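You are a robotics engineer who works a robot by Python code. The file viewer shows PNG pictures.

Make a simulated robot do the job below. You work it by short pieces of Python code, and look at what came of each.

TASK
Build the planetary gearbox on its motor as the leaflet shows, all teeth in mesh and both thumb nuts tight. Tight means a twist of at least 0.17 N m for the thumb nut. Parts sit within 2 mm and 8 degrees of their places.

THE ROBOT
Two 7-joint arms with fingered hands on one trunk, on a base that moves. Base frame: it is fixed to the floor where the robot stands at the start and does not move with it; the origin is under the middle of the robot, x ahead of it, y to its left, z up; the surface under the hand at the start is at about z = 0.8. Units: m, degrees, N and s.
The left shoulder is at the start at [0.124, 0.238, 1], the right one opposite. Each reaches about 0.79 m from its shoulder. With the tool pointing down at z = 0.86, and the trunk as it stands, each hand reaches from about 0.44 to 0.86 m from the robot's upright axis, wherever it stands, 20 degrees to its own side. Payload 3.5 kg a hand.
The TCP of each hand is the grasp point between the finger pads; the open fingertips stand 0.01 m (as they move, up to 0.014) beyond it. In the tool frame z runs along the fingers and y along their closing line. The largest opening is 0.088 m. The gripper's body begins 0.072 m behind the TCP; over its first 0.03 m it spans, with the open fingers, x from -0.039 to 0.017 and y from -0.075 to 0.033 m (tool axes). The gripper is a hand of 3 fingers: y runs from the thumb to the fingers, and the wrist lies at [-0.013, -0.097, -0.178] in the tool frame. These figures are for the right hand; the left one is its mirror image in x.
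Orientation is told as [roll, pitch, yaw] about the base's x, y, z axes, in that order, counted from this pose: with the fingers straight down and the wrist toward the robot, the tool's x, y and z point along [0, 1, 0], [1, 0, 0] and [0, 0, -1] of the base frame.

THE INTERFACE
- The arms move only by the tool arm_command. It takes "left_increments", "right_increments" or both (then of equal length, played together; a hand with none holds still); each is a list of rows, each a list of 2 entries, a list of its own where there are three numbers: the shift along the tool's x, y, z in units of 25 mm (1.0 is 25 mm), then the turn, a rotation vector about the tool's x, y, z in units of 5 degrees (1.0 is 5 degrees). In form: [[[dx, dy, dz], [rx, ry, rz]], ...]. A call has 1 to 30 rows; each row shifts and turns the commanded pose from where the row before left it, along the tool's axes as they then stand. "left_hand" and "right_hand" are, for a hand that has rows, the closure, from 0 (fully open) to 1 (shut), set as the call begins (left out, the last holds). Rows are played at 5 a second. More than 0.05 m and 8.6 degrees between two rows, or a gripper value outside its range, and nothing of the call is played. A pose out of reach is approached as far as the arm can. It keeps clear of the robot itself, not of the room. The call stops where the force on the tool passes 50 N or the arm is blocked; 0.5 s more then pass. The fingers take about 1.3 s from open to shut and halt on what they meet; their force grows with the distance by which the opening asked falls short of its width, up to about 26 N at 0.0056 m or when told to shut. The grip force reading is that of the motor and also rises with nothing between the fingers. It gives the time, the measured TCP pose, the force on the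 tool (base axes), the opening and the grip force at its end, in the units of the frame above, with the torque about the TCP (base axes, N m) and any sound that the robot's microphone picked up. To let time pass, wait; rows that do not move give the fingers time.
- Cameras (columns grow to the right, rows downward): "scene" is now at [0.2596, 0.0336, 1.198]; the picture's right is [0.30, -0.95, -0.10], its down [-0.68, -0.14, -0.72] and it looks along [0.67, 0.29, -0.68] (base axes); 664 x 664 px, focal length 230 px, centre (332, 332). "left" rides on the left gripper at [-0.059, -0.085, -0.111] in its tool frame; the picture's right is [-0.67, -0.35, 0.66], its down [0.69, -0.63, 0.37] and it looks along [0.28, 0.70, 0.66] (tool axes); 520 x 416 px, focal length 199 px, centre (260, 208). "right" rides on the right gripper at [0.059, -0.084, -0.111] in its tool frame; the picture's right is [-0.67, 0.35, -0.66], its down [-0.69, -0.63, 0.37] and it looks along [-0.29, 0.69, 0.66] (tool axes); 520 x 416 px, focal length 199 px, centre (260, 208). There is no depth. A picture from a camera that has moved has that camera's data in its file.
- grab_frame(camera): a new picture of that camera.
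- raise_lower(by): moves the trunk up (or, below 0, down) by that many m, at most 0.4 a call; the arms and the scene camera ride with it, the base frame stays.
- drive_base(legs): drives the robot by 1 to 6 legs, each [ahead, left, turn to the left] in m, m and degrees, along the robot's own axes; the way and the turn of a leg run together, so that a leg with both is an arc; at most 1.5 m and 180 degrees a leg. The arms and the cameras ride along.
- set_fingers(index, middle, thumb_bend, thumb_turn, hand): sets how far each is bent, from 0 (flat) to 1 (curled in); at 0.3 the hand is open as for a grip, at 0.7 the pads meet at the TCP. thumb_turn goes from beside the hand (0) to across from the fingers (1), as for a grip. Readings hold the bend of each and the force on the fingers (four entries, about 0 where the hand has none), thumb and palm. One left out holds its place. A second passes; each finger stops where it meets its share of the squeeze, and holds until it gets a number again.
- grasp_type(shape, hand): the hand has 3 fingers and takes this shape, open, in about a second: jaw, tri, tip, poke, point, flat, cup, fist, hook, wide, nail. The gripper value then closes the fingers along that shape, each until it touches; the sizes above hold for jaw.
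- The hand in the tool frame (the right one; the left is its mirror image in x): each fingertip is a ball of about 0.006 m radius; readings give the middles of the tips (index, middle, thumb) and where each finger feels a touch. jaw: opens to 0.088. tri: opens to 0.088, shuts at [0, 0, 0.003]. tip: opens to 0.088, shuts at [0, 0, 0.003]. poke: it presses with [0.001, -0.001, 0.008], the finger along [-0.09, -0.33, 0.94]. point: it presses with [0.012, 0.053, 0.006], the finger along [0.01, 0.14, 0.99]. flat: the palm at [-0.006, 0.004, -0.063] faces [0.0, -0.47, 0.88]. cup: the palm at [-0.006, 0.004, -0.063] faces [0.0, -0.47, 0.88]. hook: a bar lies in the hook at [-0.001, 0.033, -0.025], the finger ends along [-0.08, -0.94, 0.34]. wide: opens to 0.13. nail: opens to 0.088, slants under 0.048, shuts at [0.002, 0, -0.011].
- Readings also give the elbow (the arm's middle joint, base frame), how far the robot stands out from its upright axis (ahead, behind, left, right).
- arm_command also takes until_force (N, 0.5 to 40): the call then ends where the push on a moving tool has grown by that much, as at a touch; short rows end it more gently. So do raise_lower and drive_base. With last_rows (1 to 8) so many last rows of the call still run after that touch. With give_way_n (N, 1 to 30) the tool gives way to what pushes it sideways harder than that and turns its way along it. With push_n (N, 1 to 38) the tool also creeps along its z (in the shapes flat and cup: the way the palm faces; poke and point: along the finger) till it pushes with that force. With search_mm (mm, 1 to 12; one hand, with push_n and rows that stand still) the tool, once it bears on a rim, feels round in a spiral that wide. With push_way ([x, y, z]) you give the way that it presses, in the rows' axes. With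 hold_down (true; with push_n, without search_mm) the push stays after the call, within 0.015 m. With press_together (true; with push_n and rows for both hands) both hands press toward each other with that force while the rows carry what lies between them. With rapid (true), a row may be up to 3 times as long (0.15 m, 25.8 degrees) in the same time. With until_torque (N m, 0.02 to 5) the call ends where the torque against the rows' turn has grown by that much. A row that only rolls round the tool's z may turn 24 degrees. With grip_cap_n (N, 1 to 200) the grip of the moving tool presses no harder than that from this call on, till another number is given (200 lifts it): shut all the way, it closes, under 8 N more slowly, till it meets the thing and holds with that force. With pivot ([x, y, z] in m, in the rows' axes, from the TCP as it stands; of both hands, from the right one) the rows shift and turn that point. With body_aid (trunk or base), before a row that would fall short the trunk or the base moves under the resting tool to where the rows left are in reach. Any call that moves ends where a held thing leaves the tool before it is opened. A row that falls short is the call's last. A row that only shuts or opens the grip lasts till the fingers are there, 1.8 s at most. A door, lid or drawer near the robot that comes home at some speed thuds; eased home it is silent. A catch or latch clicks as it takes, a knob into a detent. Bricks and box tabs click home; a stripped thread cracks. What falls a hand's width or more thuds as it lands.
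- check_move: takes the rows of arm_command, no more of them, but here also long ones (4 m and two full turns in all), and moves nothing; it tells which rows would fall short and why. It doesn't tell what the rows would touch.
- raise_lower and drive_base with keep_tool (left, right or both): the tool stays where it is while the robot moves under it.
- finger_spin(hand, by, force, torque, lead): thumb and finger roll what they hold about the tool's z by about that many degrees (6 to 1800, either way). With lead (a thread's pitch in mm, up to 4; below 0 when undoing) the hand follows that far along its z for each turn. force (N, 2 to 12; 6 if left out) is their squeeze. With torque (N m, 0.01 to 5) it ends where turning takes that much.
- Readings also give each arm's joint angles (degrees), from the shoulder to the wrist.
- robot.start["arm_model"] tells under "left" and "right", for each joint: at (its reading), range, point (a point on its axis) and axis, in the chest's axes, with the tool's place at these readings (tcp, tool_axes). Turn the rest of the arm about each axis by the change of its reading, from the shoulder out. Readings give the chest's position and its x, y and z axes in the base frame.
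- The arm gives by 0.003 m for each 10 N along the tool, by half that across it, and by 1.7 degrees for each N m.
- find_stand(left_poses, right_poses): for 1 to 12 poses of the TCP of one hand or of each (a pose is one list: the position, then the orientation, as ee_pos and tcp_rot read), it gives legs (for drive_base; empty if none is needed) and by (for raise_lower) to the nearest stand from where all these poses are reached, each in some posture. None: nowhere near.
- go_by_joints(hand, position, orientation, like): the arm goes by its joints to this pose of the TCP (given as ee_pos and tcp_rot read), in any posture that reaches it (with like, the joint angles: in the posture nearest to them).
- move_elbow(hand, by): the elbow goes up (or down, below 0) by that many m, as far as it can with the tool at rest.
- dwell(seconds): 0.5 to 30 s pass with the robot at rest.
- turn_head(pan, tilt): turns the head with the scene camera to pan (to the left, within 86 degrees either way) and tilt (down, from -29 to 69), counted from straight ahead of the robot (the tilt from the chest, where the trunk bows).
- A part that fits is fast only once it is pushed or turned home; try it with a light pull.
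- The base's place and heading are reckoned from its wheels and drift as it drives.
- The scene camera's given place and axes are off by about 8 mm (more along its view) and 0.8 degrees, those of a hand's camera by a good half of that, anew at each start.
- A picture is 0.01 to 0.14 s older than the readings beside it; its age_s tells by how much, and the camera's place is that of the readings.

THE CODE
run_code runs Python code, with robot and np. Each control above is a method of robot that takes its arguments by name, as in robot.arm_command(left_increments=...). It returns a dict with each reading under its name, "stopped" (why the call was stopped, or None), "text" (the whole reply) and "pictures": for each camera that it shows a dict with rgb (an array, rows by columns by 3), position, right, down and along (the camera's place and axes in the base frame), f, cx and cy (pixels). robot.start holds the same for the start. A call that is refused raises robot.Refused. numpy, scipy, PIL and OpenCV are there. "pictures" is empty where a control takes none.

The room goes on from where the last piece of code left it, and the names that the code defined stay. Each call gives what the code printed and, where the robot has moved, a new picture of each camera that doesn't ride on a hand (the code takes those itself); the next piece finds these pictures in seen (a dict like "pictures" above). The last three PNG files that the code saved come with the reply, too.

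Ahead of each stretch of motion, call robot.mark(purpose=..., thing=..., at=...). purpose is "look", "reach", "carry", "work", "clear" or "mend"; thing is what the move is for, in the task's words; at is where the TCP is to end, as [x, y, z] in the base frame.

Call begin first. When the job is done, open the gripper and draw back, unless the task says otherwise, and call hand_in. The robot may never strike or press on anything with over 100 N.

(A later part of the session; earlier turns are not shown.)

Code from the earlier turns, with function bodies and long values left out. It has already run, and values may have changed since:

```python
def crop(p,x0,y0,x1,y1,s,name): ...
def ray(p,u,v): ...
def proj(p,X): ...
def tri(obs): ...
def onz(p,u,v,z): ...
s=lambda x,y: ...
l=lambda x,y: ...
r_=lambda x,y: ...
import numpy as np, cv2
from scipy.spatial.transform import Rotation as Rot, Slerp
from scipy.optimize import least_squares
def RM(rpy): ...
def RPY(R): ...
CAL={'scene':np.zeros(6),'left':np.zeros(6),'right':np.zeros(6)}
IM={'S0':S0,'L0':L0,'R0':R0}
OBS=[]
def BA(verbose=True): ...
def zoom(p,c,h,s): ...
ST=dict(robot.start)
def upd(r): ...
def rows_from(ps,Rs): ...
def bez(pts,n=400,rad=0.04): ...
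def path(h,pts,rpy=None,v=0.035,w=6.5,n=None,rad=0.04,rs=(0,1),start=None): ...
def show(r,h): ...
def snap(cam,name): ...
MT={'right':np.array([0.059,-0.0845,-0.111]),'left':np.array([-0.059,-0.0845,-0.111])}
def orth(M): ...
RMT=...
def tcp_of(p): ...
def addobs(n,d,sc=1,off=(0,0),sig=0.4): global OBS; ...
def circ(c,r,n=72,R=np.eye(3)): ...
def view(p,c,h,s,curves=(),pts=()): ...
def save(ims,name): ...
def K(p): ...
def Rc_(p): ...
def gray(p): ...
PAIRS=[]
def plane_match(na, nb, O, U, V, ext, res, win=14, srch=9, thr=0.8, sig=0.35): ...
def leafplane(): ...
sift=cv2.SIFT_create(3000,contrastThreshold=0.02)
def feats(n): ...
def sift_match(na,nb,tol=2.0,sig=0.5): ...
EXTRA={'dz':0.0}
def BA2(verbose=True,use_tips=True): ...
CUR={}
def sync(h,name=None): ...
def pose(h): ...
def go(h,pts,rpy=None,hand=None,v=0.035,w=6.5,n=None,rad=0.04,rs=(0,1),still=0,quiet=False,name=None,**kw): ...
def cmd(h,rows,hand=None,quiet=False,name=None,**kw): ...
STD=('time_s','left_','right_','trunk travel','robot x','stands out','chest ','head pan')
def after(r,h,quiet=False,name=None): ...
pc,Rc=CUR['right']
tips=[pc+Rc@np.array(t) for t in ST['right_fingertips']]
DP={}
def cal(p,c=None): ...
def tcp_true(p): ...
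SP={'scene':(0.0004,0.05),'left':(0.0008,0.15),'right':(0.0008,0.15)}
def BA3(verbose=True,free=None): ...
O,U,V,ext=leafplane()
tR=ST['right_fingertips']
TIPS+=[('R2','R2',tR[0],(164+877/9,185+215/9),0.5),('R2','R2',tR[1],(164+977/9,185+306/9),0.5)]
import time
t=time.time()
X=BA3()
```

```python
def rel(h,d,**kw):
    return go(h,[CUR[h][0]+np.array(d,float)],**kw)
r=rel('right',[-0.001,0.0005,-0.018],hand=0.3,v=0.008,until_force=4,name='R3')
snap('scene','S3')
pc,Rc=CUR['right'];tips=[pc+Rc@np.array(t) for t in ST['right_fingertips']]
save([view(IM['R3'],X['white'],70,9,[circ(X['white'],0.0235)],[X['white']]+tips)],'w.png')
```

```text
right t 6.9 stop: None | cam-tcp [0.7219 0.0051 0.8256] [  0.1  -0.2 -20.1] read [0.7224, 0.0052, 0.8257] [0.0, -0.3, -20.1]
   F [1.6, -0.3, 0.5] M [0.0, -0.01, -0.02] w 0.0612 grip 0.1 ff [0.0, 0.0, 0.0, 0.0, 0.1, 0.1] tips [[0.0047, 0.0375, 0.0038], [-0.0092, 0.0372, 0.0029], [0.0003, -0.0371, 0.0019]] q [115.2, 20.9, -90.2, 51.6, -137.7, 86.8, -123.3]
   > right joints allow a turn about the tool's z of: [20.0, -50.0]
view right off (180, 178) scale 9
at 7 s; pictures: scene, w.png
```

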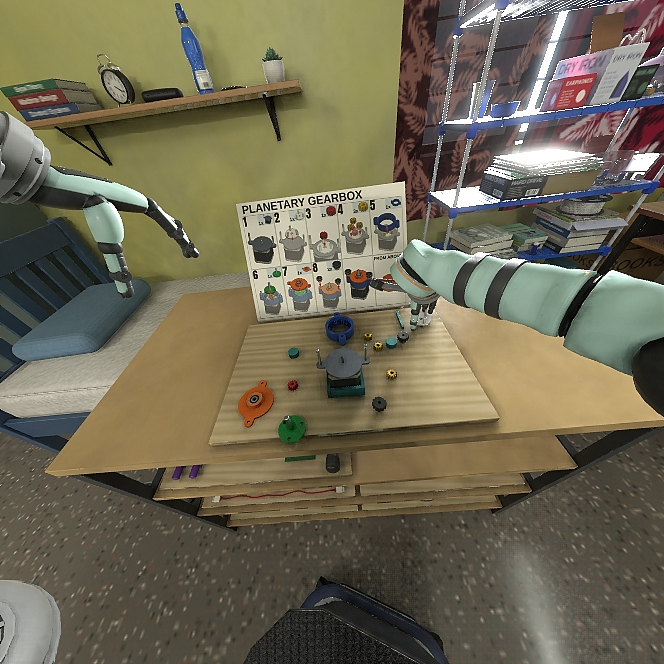

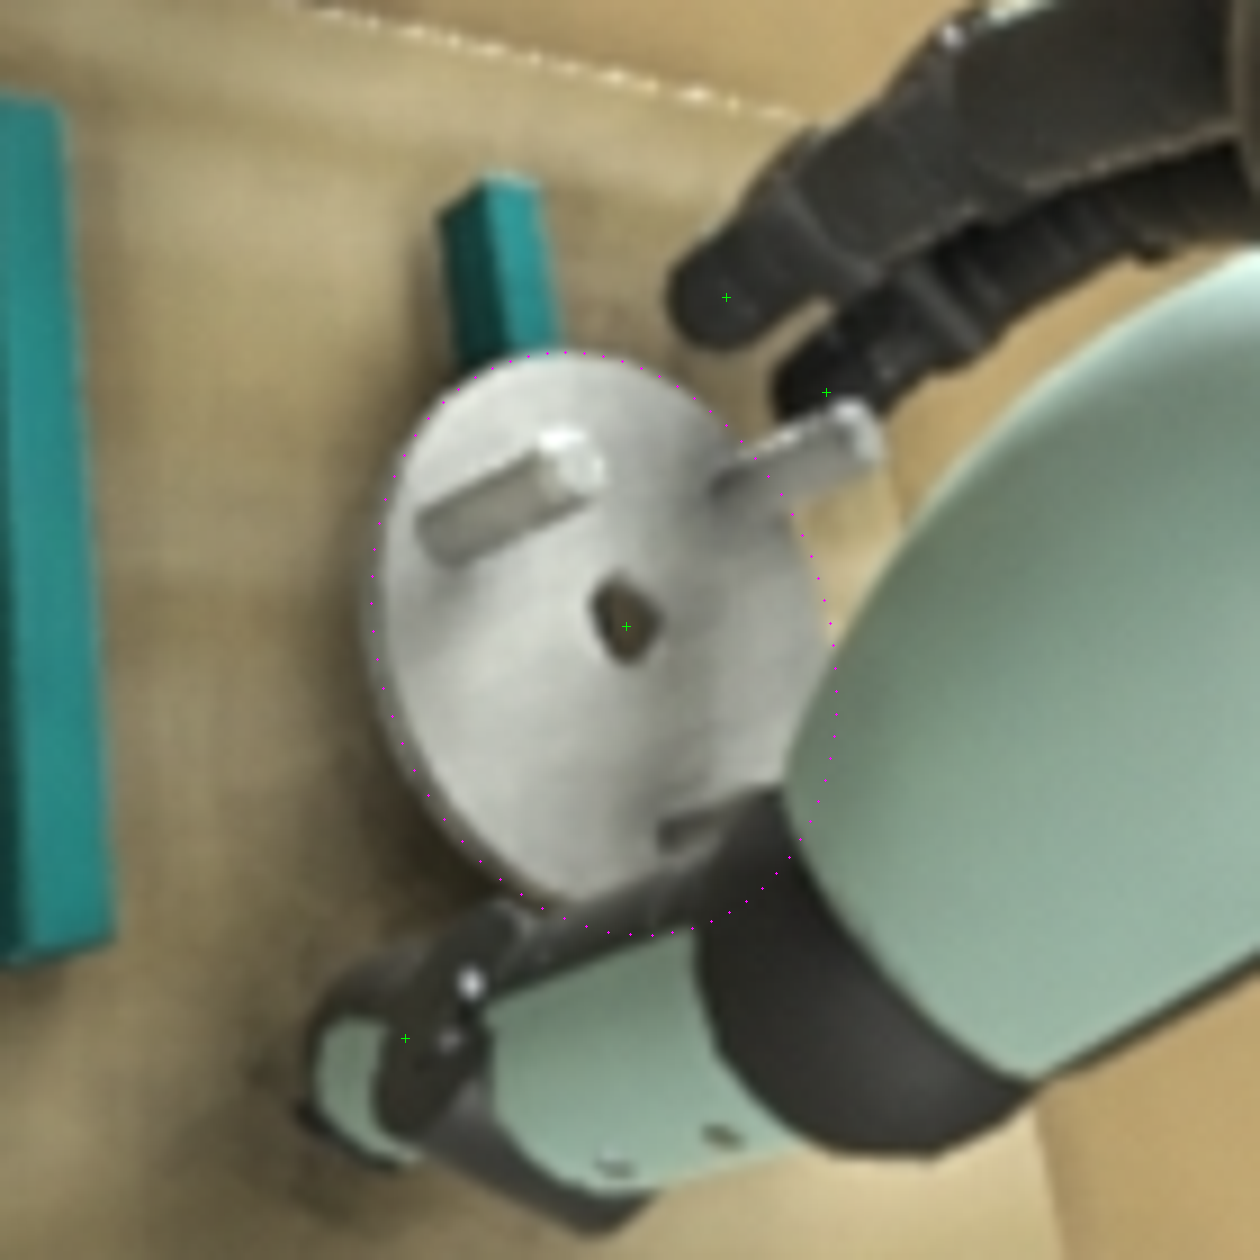

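```python
r=go('right',[],hand=1.0,still=1,grip_cap_n=8,name='R4')
print(r['text'])
pc,Rc=CUR['right'];tips=[pc+Rc@np.array(t) for t in ST['right_fingertips']]
save([view(IM['R4'],X['white'],70,9,[circ(X['white'],0.0235)],[X['white']]+tips)],'w.png')
```

```text
right t 8.2 stop: None | cam-tcp [0.7219 0.005  0.8259] [  0.1  -0.2 -20.2] read [0.7224, 0.0051, 0.826] [0.0, -0.3, -20.2]
   F [0.0, 0.4, 0.3] M [-0.01, 0.02, 0.01] w 0.042 grip 7.0 ff [0.7, 0.0, 0.0, 0.0, 1.0, 0.0] tips [[0.005, 0.026, 0.0044], [-0.0088, 0.0268, 0.0028], [0.0003, -0.0286, 0.004]] q [115.2, 20.9, -90.2, 51.6, -137.7, 86.8, -123.3]
   > left_mean force: [0.01, -0.28, 0.07]
   > right_mean force: [-0.13, -0.29, -0.22]
   > right_touch: [[0.0038, 0.0212, 0.0045], -, [-0.0016, -0.0245, 0.0023]]
   > right joints allow a turn about the tool's z of: [20.0, -50.0]
time_s: 8.2
left_ee_pos: [0.4444, 0.3332, 1.0816]
left_tcp_rot: [-0.2, 0.1, 0.2]
left_ft_force: [-0.9, -0.5, -0.7]
left_mean force: [0.01, -0.28, 0.07]
left_moment: [-0.02, -0.01, 0.04]
left_width: 0.088
left_finger_force: 0.1
left_shape: jaw
left_bend: [0.3, 0.3, 0.3, 0.97]
left_finger forces: [0.0, 0.0, 0.0, 0.0, 0.1, 0.0]
left_fingertips: [[-0.0051, 0.0486, 0.0016], [0.0094, 0.0505, 0.0031], [-0.0009, -0.0501, 0.0008]]
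left_joint angles: [57.8, 128.5, -6.2, 116.9, 141.1, -85.8, 60.4]
left_elbow: [0.1059, 0.4813, 1.1748]
right_ee_pos: [0.7224, 0.0051, 0.826]
right_tcp_rot: [0.0, -0.3, -20.2]
right_ft_force: [0.0, 0.4, 0.3]
right_mean force: [-0.13, -0.29, -0.22]
right_moment: [-0.01, 0.02, 0.01]
right_width: 0.042
right_finger_force: 7.0
right_shape: jaw
right_bend: [0.52, 0.51, 0.5, 1.0]
right_finger forces: [0.7, 0.0, 0.0, 0.0, 1.0, 0.0]
right_fingertips: [[0.005, 0.026, 0.0044], [-0.0088, 0.0268, 0.0028], [0.0003, -0.0286, 0.004]]
right_touch: [[0.0038, 0.0212, 0.0045], -, [-0.0016, -0.0245, 0.0023]]
right_joint angles: [115.2, 20.9, -90.2, 51.6, -137.7, 86.8, -123.3]
right_elbow: [0.4262, -0.1849, 1.0454]
right joints allow a turn about the tool's z of: [20.0, -50.0]
trunk travel left (down, up): [-0.1, 0.355]
robot x, y, heading: [-0.0007, -0.0005, 0.2]
stands out: [0.773, 0.241, 0.563, 0.299]
chest position: [0.0714, 0.0016, 1.0093]
chest axes: [[0.9448, -0.0005, -0.3275], [0.0, 1.0, -0.0015], [0.3275, 0.0014, 0.9448]]
head pan, tilt: [18.7, 25.1]
view right off (179, 178) scale 9
at 8 s; pictures: scene, w.png
```

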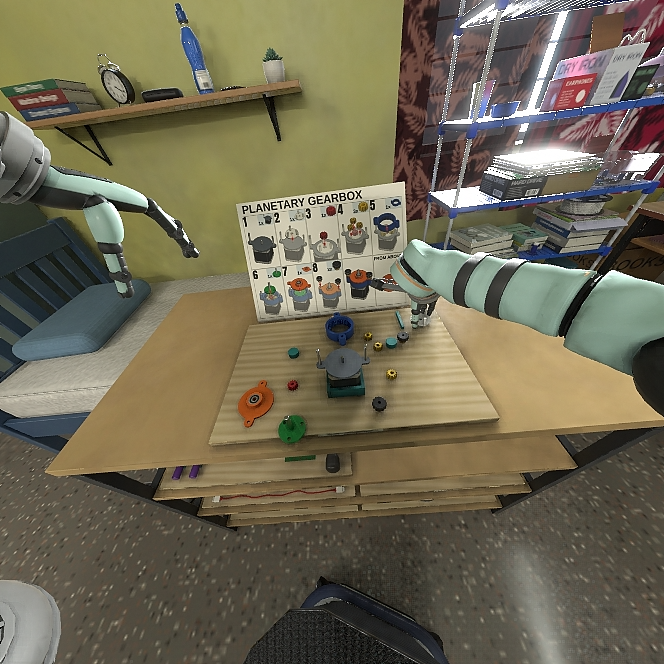

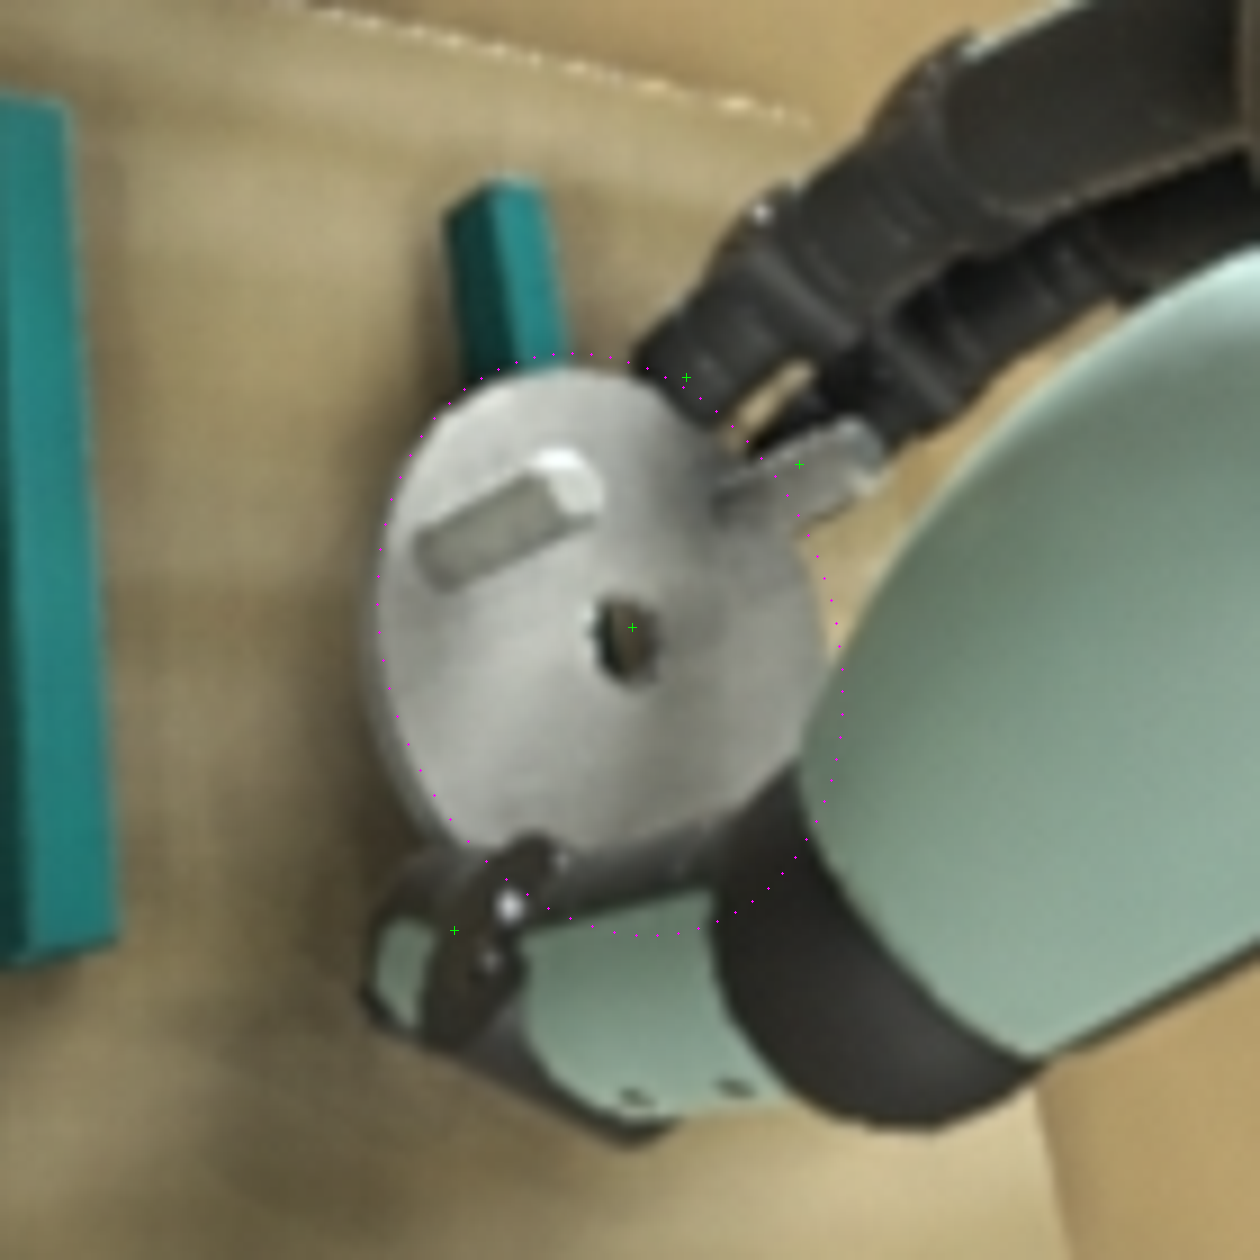

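```python
r=go('right',[],hand=1.0,still=3,grip_cap_n=10,name='R5')
pc,Rc=CUR['right'];tips=[pc+Rc@np.array(t) for t in ST['right_fingertips']]
save([view(IM['R5'],X['white'],70,9,[circ(X['white'],0.0235)],[X['white']]+tips)],'w.png')
```

```text
right t 9.1 stop: None | cam-tcp [0.7219 0.005  0.8259] [  0.1  -0.2 -20.2] read [0.7224, 0.0051, 0.826] [0.0, -0.3, -20.2]
   F [0.2, -0.4, 0.1] M [0.0, 0.01, 0.03] w 0.0391 grip 6.7 ff [3.9, 2.8, 0.0, 0.0, 6.8, 0.1] tips [[0.0049, 0.0244, 0.0024], [-0.0097, 0.026, 0.0031], [-0.0008, -0.0277, 0.0034]] q [115.2, 20.9, -90.2, 51.5, -137.7, 86.8, -123.3]
   > left_mean force: [-0.26, -0.27, -0.17]
   > right_mean force: [0.19, -0.13, 0.43]
   > right_touch: [[0.0041, 0.0228, 0.0033], [-0.0085, 0.0214, 0.0021], [0.0003, -0.0234, 0.003]]
   > right joints allow a turn about the tool's z of: [20.0, -50.0]
view right off (179, 178) scale 9
at 9 s; pictures: scene, w.png
```

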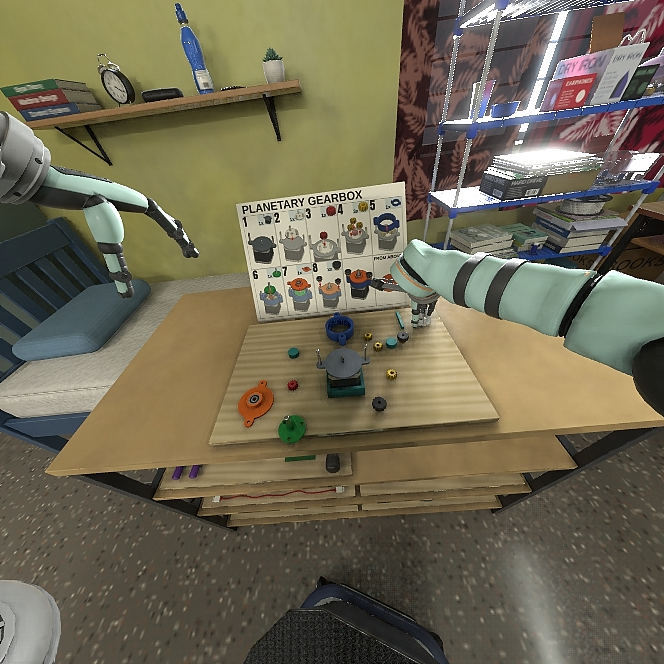

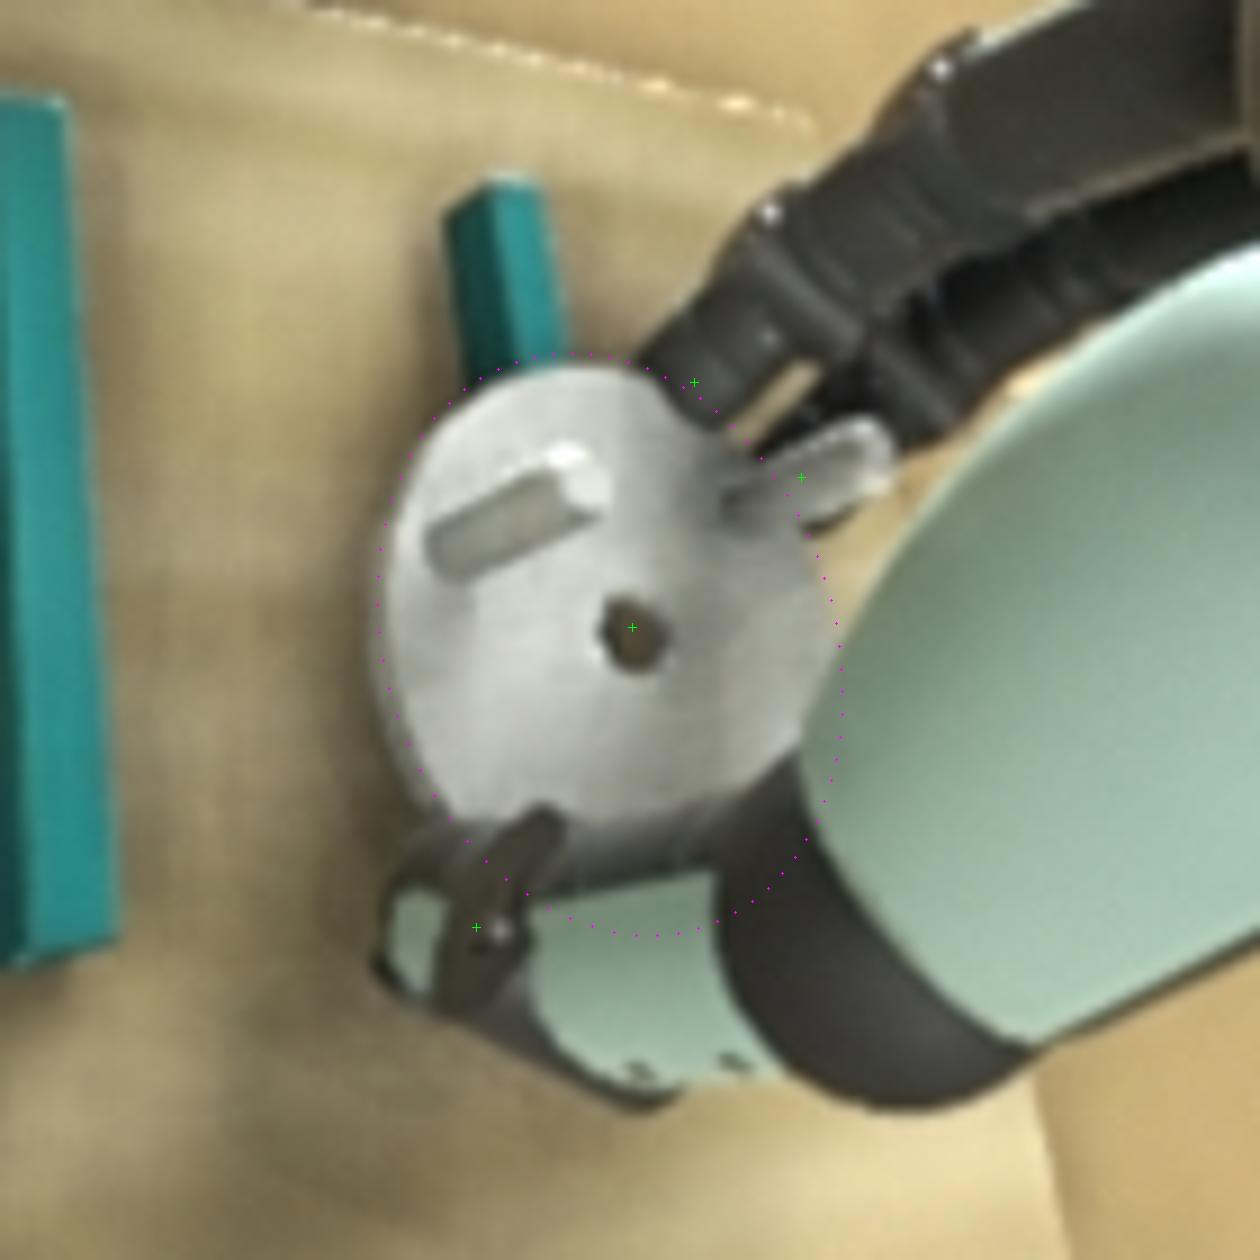

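```python
p0=CUR['right'][0]
pts=[[p0[0],p0[1],0.935],[0.56,0.105,0.945],[0.5124,0.1338,0.93]]
for yaw in (10,):
    rows=path('right',pts,[0,0,yaw],v=0.028,rad=0.06,rs=(0.15,0.95))
    c=robot.check_move(right_increments=rows)['text'];print(yaw,len(rows),c)
if c.startswith('every row'):
    robot.mark(purpose='carry',thing='white planet carrier',at=[0.5124,0.1338,0.882])
    r=cmd('right',rows,name='R6');snap('scene','S6');snap('left','L6')
    crop(IM['R6'],0,0,520,416,3,'r.png')
    save([view(IM['S6'],X['shaft'],50,8),view(IM['L6'],X['shaft'],50,8)],'w2.png')
```

```text
10 17 every row is in reach
right fingertips at the last pose, as now bent (base frame): [[0.537, 0.144, 0.928], [0.54, 0.129, 0.928], [0.486, 0.13, 0.928]]
right t 10.1 stop: stopped in row 3 (right hand): the held thing left the tool; the commanded pose is now the measured one | cam-tcp [0.7209 0.0052 0.8385] [  0.   -0.3 -20.3] read [0.7218, 0.006, 0.8385] [0.0, -0.3, -20.2]
   F [0.3, -0.4, 0.2] M [-0.02, -0.01, -0.02] w 0.0176 grip 0.1 ff [0.0, 0.0, 0.1, 0.1, 0.0, 0.1] tips [[0.0045, 0.0158, 0.0041], [-0.0102, 0.0165, 0.0039], [-0.0003, -0.0151, 0.0035]] q [116.5, 21.3, -90.3, 51.7, -136.8, 87.6, -124.2]
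   > right joints allow a turn about the tool's z of: [20.0, -50.0]
   > stopped in row 3 (right hand): the held thing left the tool; the commanded pose is now the measured one
view scene off (292, 307) scale 8
view left off (386, 101) scale 8
at 11 s; pictures: scene, r.png, w2.png
```

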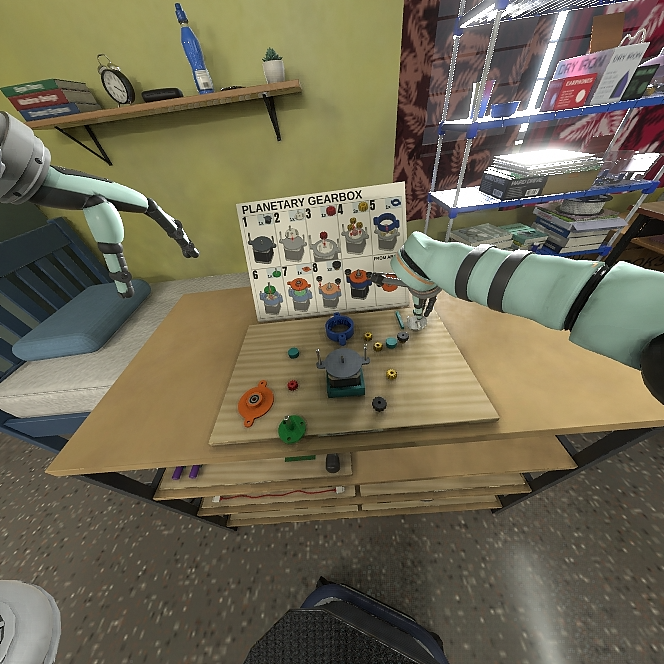

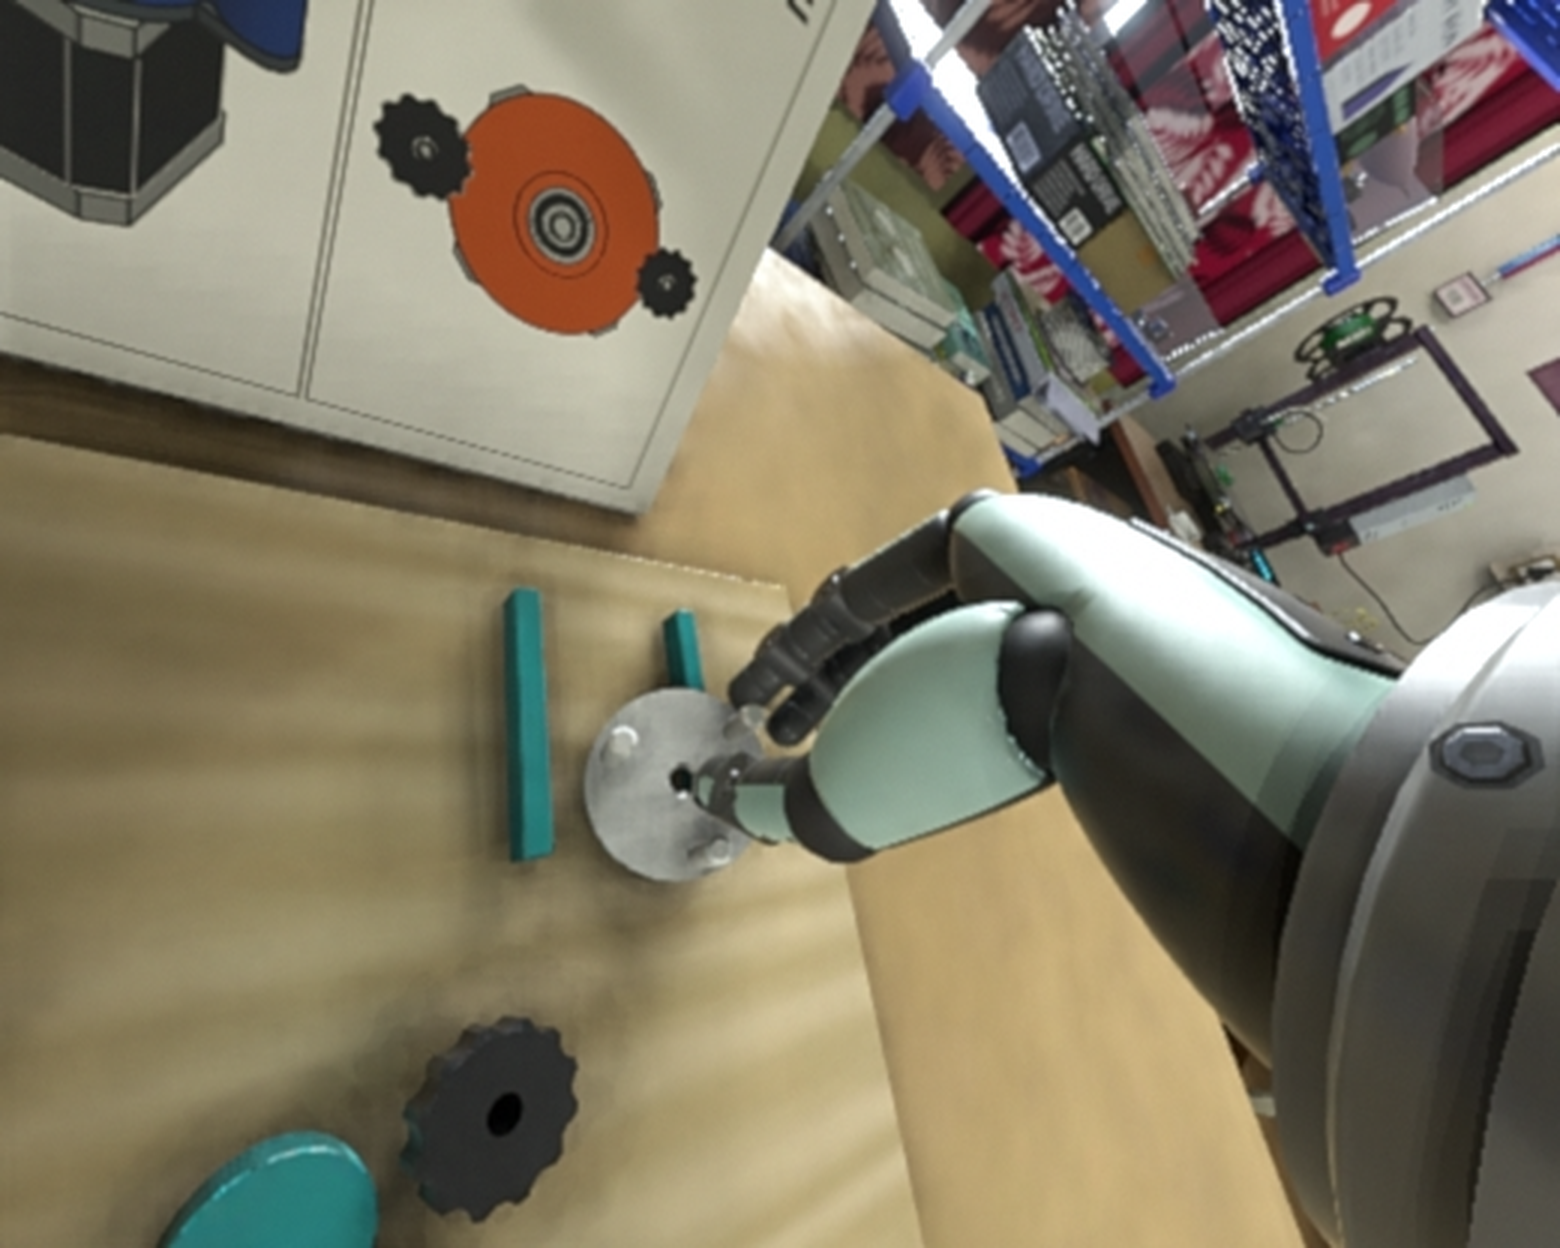

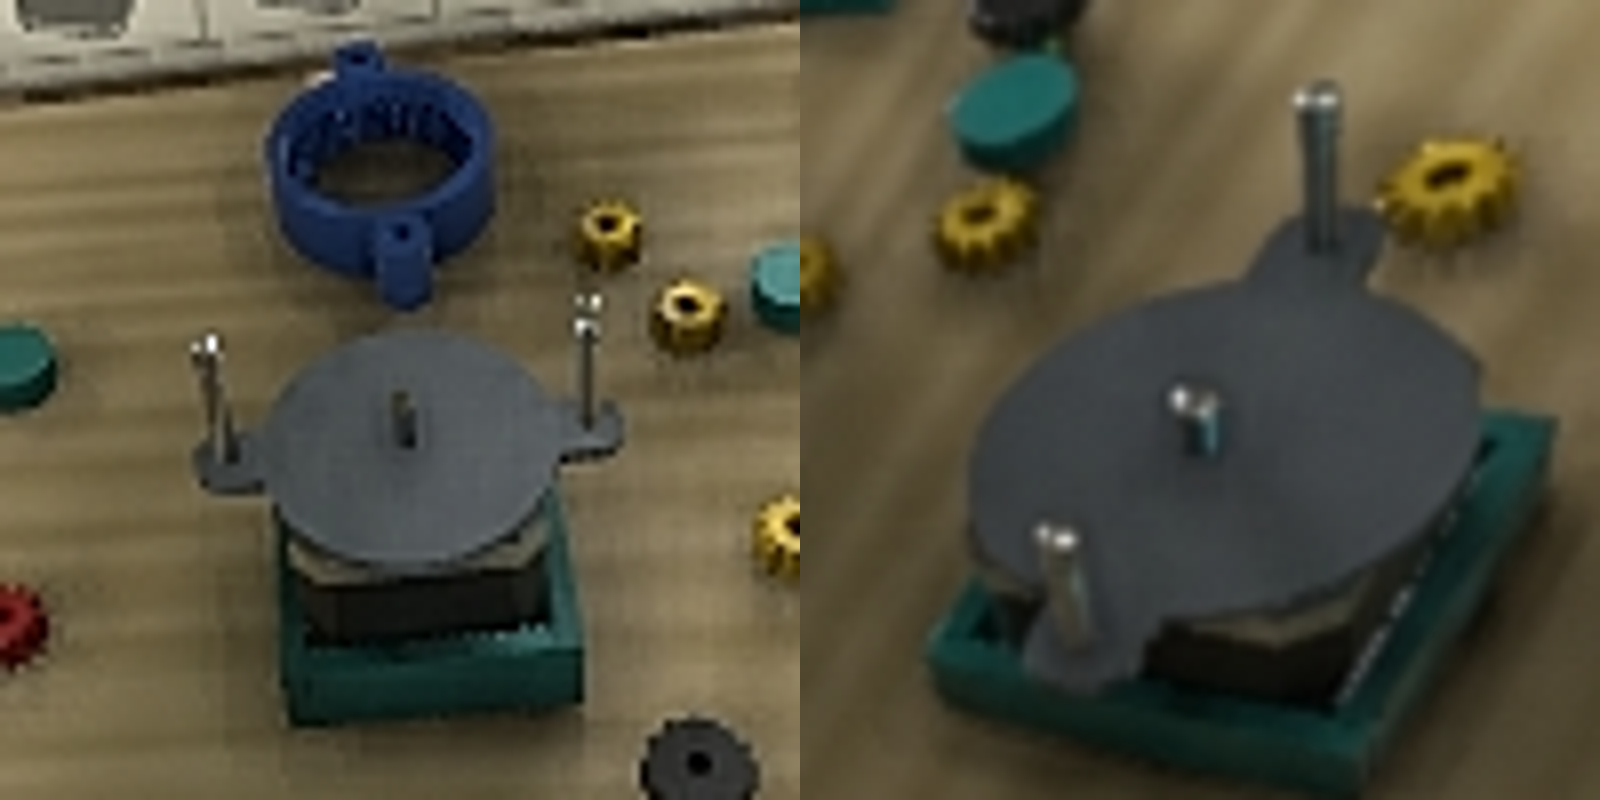

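```python
addobs('R3',{'white':(627,619)},9,(180,178),0.3)
print(sift_match('R2','R3',tol=3),sift_match('R1','R3',tol=3),sift_match('R3','R6',tol=3),sift_match('R1','R6',tol=3))
TIPS+=[('R3','R3',IM['R3']['ST']['right_fingertips'][0],(180+722/9,178+297/9),0.6)]
addobs('R6',{'nut1':(504,1114)},3)
X=BA3()
for k in ('white','nut1','rod1a','rod2a','bFR','shaft'): print(k,X[k])
save([view(IM['R6'],X['white']-[0,0,0.003],55,12)],'w.png')
save([view(IM['S6'],X['white'],30,13),view(IM['L6'],X['white'],30,13)],'w2.png')
```

```text
384 287 306 311
scene [2.  0.2 5.2] [ 0.4  -0.76 -0.45] sd [1.5 1.4 1.7] [0.14 0.13 0.19]
left [-0.1  0.4 -0.9] [ 0.51  0.23 -0.27] sd [1.6 1.6 1.7] [0.16 0.16 0.2 ]
right [ 3.8 -0.1  2.9] [-0.02 -0.22  0.2 ] sd [0.8 0.6 1.5] [0.15 0.16 0.19]
dz 0.0001 named rms 0.3476505904571693 pairs 2257 0.24681315566073983 tips [ 0.1 -0.3  0.3  0.   0.3 -0.4  0.5  0.6  0.2 -0.1 -0.4 -0.7 -0.6  0.8  0.6  0. ]
  L0 [0.  0.1 0. ] [-0.11 -0.08 -0.02] [0.4431 0.3324 1.0798]
  L1 [-0.1 -0.1 -0. ] [-0.02  0.02 -0.04] [0.4431 0.3325 1.0797]
  R0 [0.  0.2 0.2] [ 0.13 -0.04  0.02] [ 0.4298 -0.0704  1.1226]
  R1 [ 0.3 -0.3  0.4] [ 0.07 -0.1   0.03] [0.7239 0.0051 0.8764]
  R2 [ 0.1 -0.7 -1. ] [-0.01  0.11 -0.03] [0.7222 0.0059 0.8447]
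  R3 [-1.   0.5  0.1] [-0.12 -0.17 -0.02] [0.7212 0.0054 0.8261]
  R6 [0.6 0.3 0.3] [0.05 0.26 0.01] [0.721  0.0055 0.8385]
  S0 [ 0.   0.1 -0. ] [ 0.01 -0.01  0.02] 
  S1 [-0.  -0.1 -0. ] [-0.01  0.   -0.02] 
white [0.721  0.0055 0.8254]
nut1 [0.6483 0.0386 0.8315]
rod1a [0.7431 0.0626 0.8193]
rod2a [0.76   0.0204 0.8171]
bFR [ 0.7996 -0.0222  0.8087]
shaft [0.5126 0.1336 0.8866]
view right off (183, 196) scale 12
view scene off (391, 288) scale 13
view left off (368, 49) scale 13
at 11 s; pictures: w.png, w2.png
```

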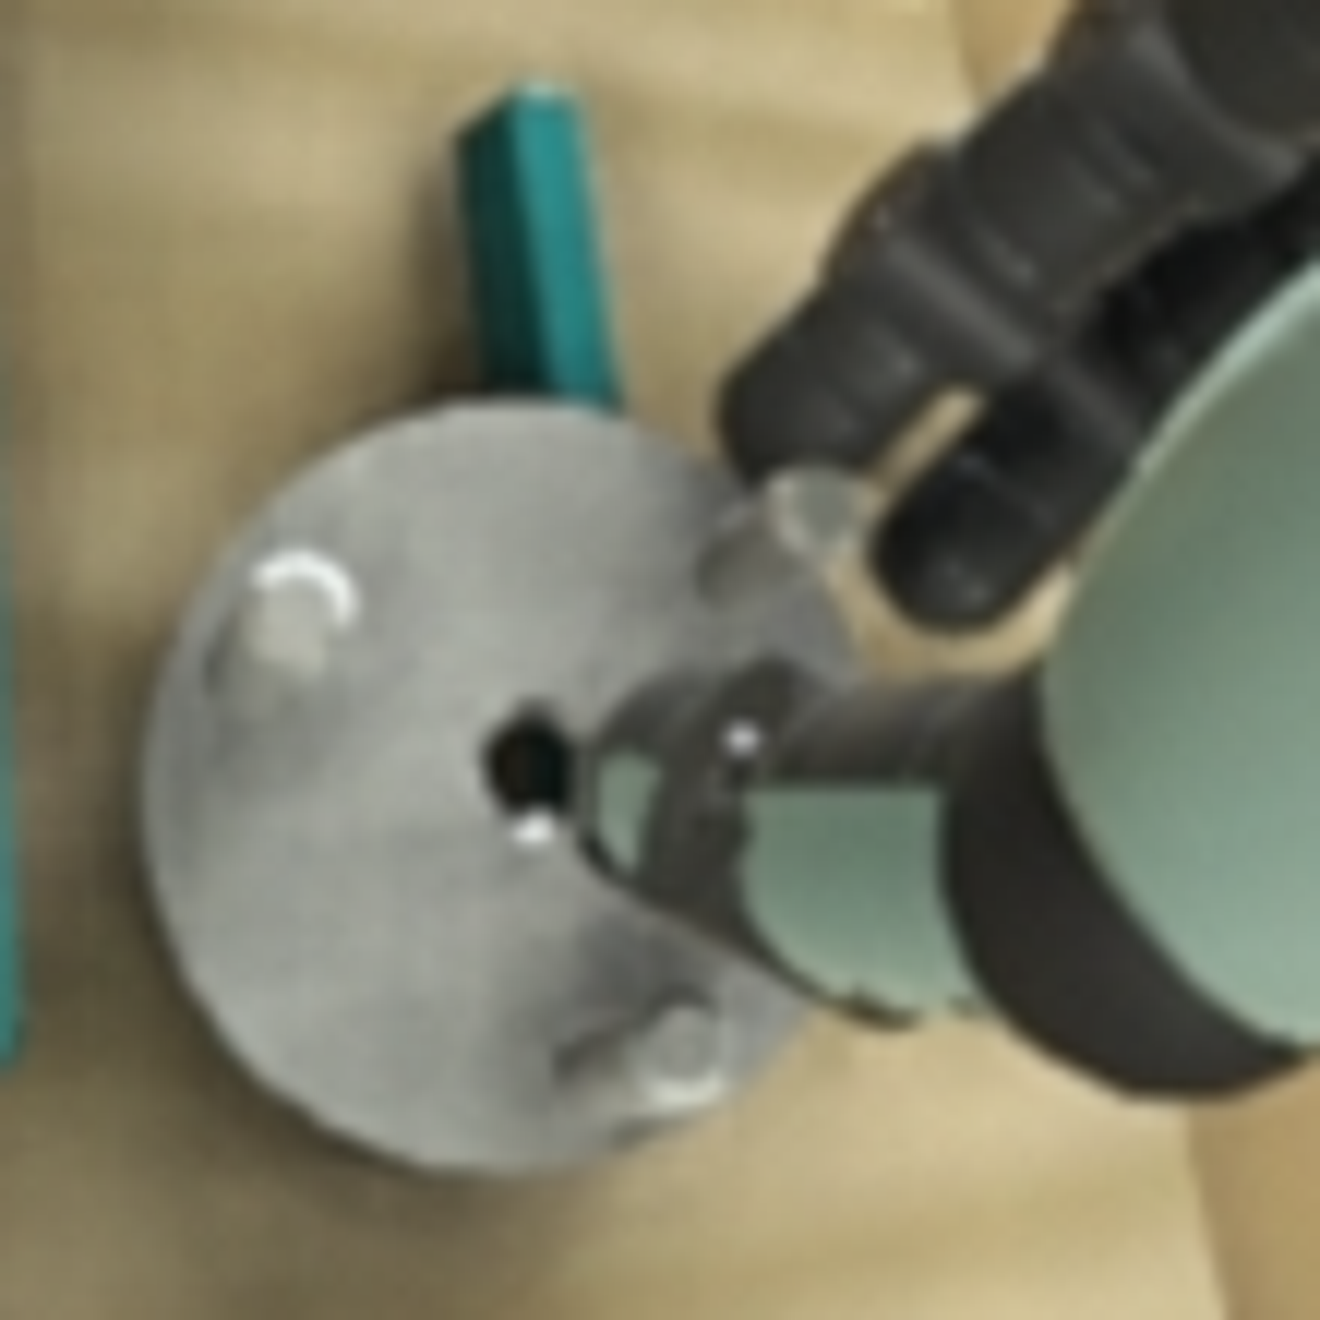

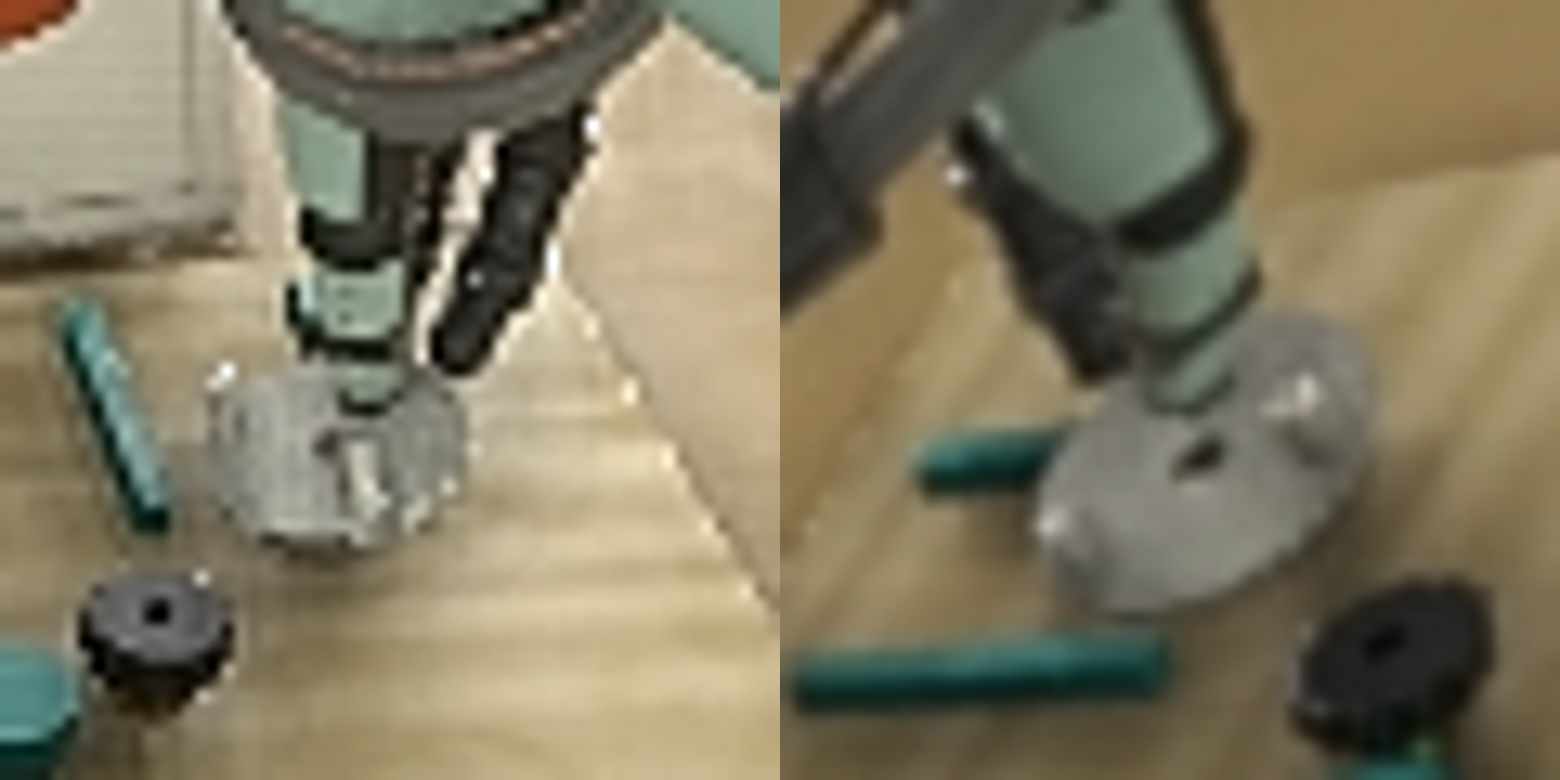

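```python
def U_(off,s,*pts): return [np.array(off)+np.array(p,float)/s for p in pts]
obsA=[('R3',U_((180,178),9,(568,466))[0]),('R2',U_((164,185),9,(577,487))[0]),('R1',U_((144,193),9,(555,522))[0])]
obsB=[('R3',U_((180,178),9,(852,435))[0]),('R2',U_((164,185),9,(865,450))[0]),('R1',U_((144,193),9,(828,480))[0])]
obsC=[('R2',U_((164,185),9,(808,782))[0]),('R1',U_((144,193),9,(748,785))[0])]
def pins(c,R,r,h,ph): return [c+R@np.array([r*np.cos(ph-k*2*np.pi/3),r*np.sin(ph-k*2*np.pi/3),h]) for k in range(3)]
def f(x):
    pp=pins(X['white'],np.eye(3),*x);return np.concatenate([proj(cal(IM[n]),pp[k])-uv for k,o in enumerate((obsA,obsB,obsC)) for n,uv in o])
so=least_squares(f,[0.018,0.016,1.5]);print(so.x,np.degrees(so.x[2]),so.fun)
pr,ph_,_=so.x
p=sync('right','R7');snap('scene','S7');snap('left','L7')
ob=[('R6',U_((183,196),12,(530,765),(300,605),(822,512),(682,1055))),('L6',U_((368,49),13,(1198-780,460),(1052-780,525))+[None]+U_((368,49),13,(1300-780,395))),('S6',[U_((391,288),13,(335,447))[0],U_((391,288),13,(222,378))[0],None,U_((391,288),13,(358,458))[0]])]
rim=U_((183,196),12,(500,399),(300,468),(175,640),(143,790),(200,1005),(350,1140),(500,1174),(660,1135),(610,415))
def f(x):
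    R=Rot.from_rotvec([x[3],x[4],0]).as_matrix();c=x[:3];pp=[c]+pins(c,R,pr,ph_,x[5]);res=[]
    for n,us in ob:
        for a,u in zip(pp,us):
            if u is not None: res+=list(proj(cal(IM[n]),a)-u)
    q=cal(IM['R6']);nn=R[:,2]
    for u in rim:
        d=ray(q,*u);P_=q['position']+d*((c-q['position'])@nn)/(d@nn);res.append((np.linalg.norm(P_-c)-x[6])*1200)
    return res
so=least_squares(f,[0.717,0.01,0.822,-0.3,-0.1,1.5,0.023]);print(so.x,np.round(so.fun,1))
x=so.x;Rw=Rot.from_rotvec([x[3],x[4],0]).as_matrix();cw=x[:3];print('normal',Rw[:,2],np.degrees(np.arccos(Rw[2,2])),np.degrees(np.arctan2(Rw[1,2],Rw[0,2])))
top=pins(cw,Rw,pr,ph_,x[5]);bot=pins(cw,Rw,pr,0,x[5]);print(np.array(top),np.array(bot),circ(cw,x[6],R=Rw)[:,2].min())
save([view(IM['R7'],cw,55,12,[circ(cw,x[6],R=Rw)],top+bot)],'w.png')
```

```text
[0.0177 0.0159 1.5169] 86.91050023945033 [ 0.8181  0.5199  0.313   0.6981 -0.2323  0.6635  0.6918  1.0047 -0.4756  0.7515  0.0737  0.5567  0.1227  1.5115  1.0111  0.9247]
[ 0.7124  0.0126  0.8211 -0.2884 -0.1292  1.4891  0.0234] [ 0.2 -0.1  0.7  1.  -0.7  1.3 -1.1 -0.9 -0.8 -0.4  0.8 -0.5 -1.2 -1.   0.2 -0.7 -0.   0.2  0.2 -1.4  0.1  0.1 -0.4 -0.2  0.2  0.3  0.1 -0.2 -0.1]
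normal [-0.1271  0.2836  0.9505] 18.10522203186077 114.13662582956326
[[0.7121 0.034  0.8314]
 [0.7246 0.0077 0.8409]
 [0.6944 0.0096 0.8363]] [[0.7142 0.0295 0.8163]
 [0.7266 0.0032 0.8258]
 [0.6964 0.0051 0.8212]] 0.8138095527501636
view right off (172, 205) scale 12
at 11 s; pictures: w.png
```

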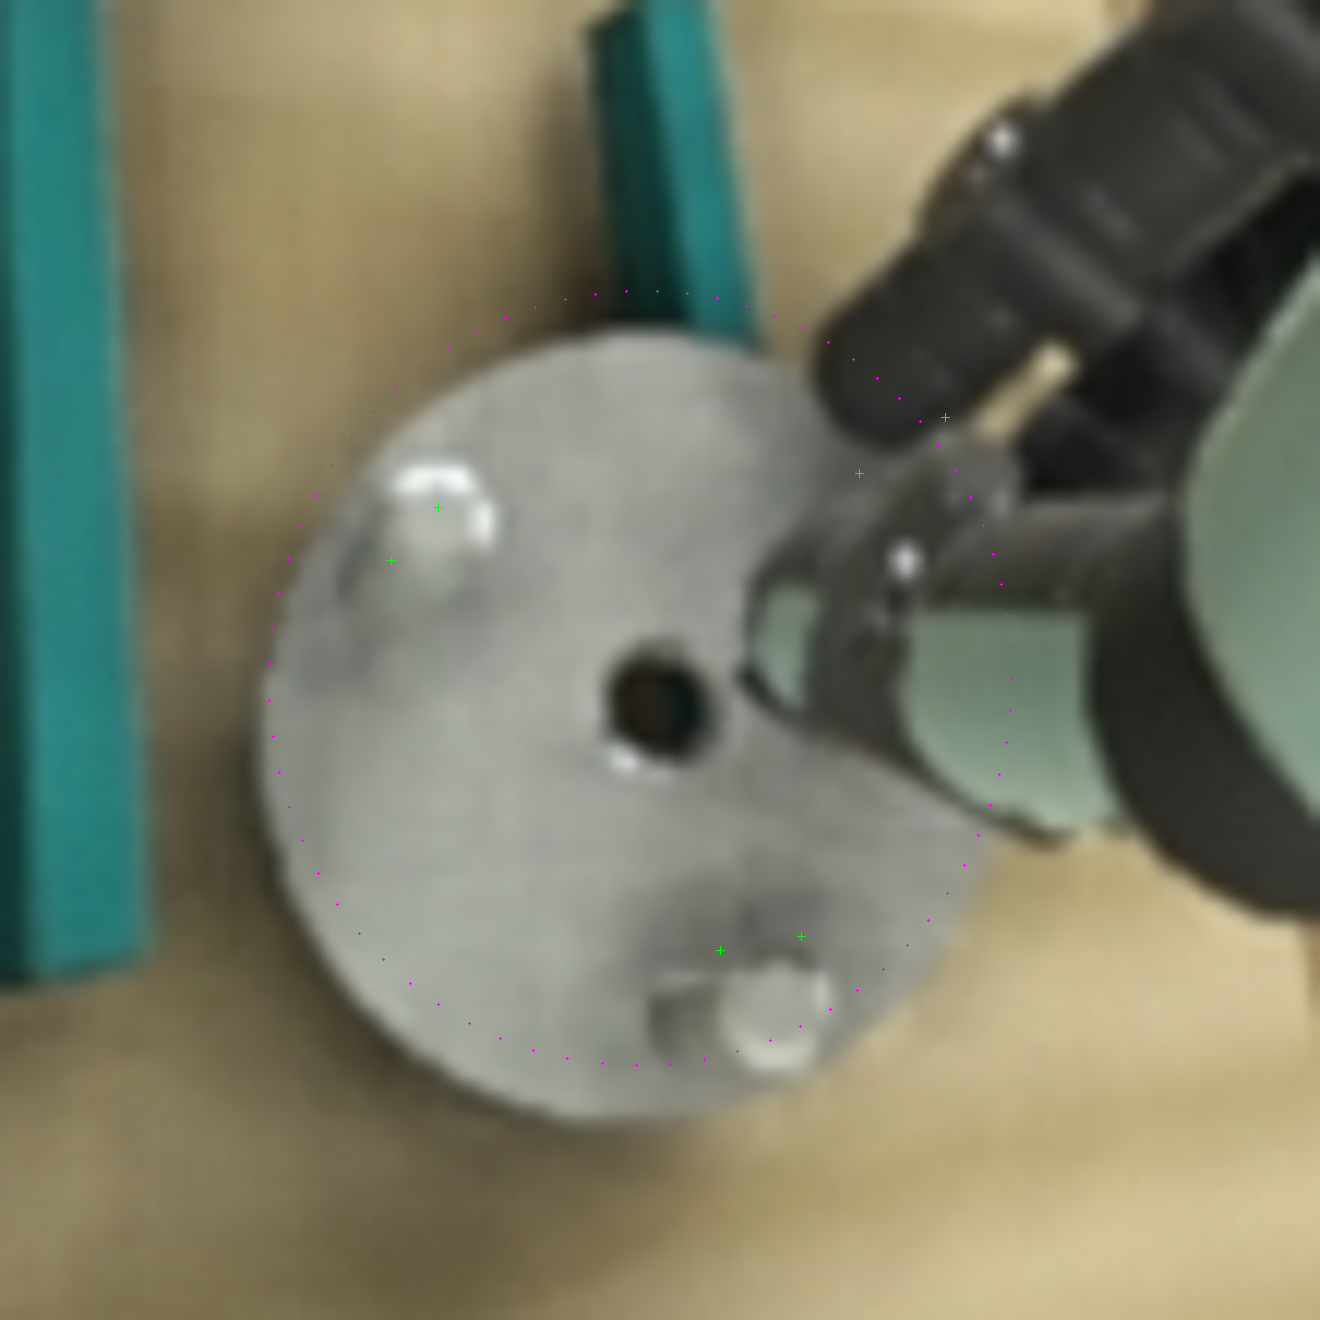

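```python
robot.mark(purpose='mend',thing='white planet carrier',at=[0.722,0.006,0.835])
r=after(robot.dwell(seconds=0.5),'right',name='R8');snap('scene','S8');snap('left','L8')
pc,Rc=CUR['right'];tips=[pc+Rc@np.array(t) for t in ST['right_fingertips']];print(np.array(tips))
save([view(IM['R8'],cw,55,12,[],tips)],'w.png')
save([view(IM['S8'],X['white'],30,13),view(IM['L8'],X['white'],30,13)],'w2.png')
```

```text
right t 11.2 stop: None | cam-tcp [0.7211 0.0052 0.8382] [  0.   -0.3 -20.2] read [0.7214, 0.006, 0.8388] [0.0, -0.3, -20.2]
   F [0.5, -0.1, -0.8] M [0.01, 0.02, -0.01] w 0.0 grip 7.1 ff [0.0, 2.0, 0.0, 0.0, 0.0, 0.0] tips [[0.0039, -0.002, 0.0019], [-0.009, 0.0043, 0.0026], [-0.0005, -0.0035, 0.0018]] q [116.5, 21.3, -90.3, 51.8, -136.8, 87.6, -124.2]
   > left_mean force: [0.04, -0.24, 0.05]
   > right_mean force: [0.15, 0.11, 0.03]
   > right_touch: [-, [-0.0052, 0.0043, 0.002], -]
[[ 0.7205  0.0095  0.8363]
 [ 0.722  -0.0048  0.8356]
 [ 0.7176  0.0059  0.8364]]
view right off (172, 205) scale 12
view scene off (391, 288) scale 13
view left off (368, 49) scale 13
at 11 s; pictures: scene, w.png, w2.png
```

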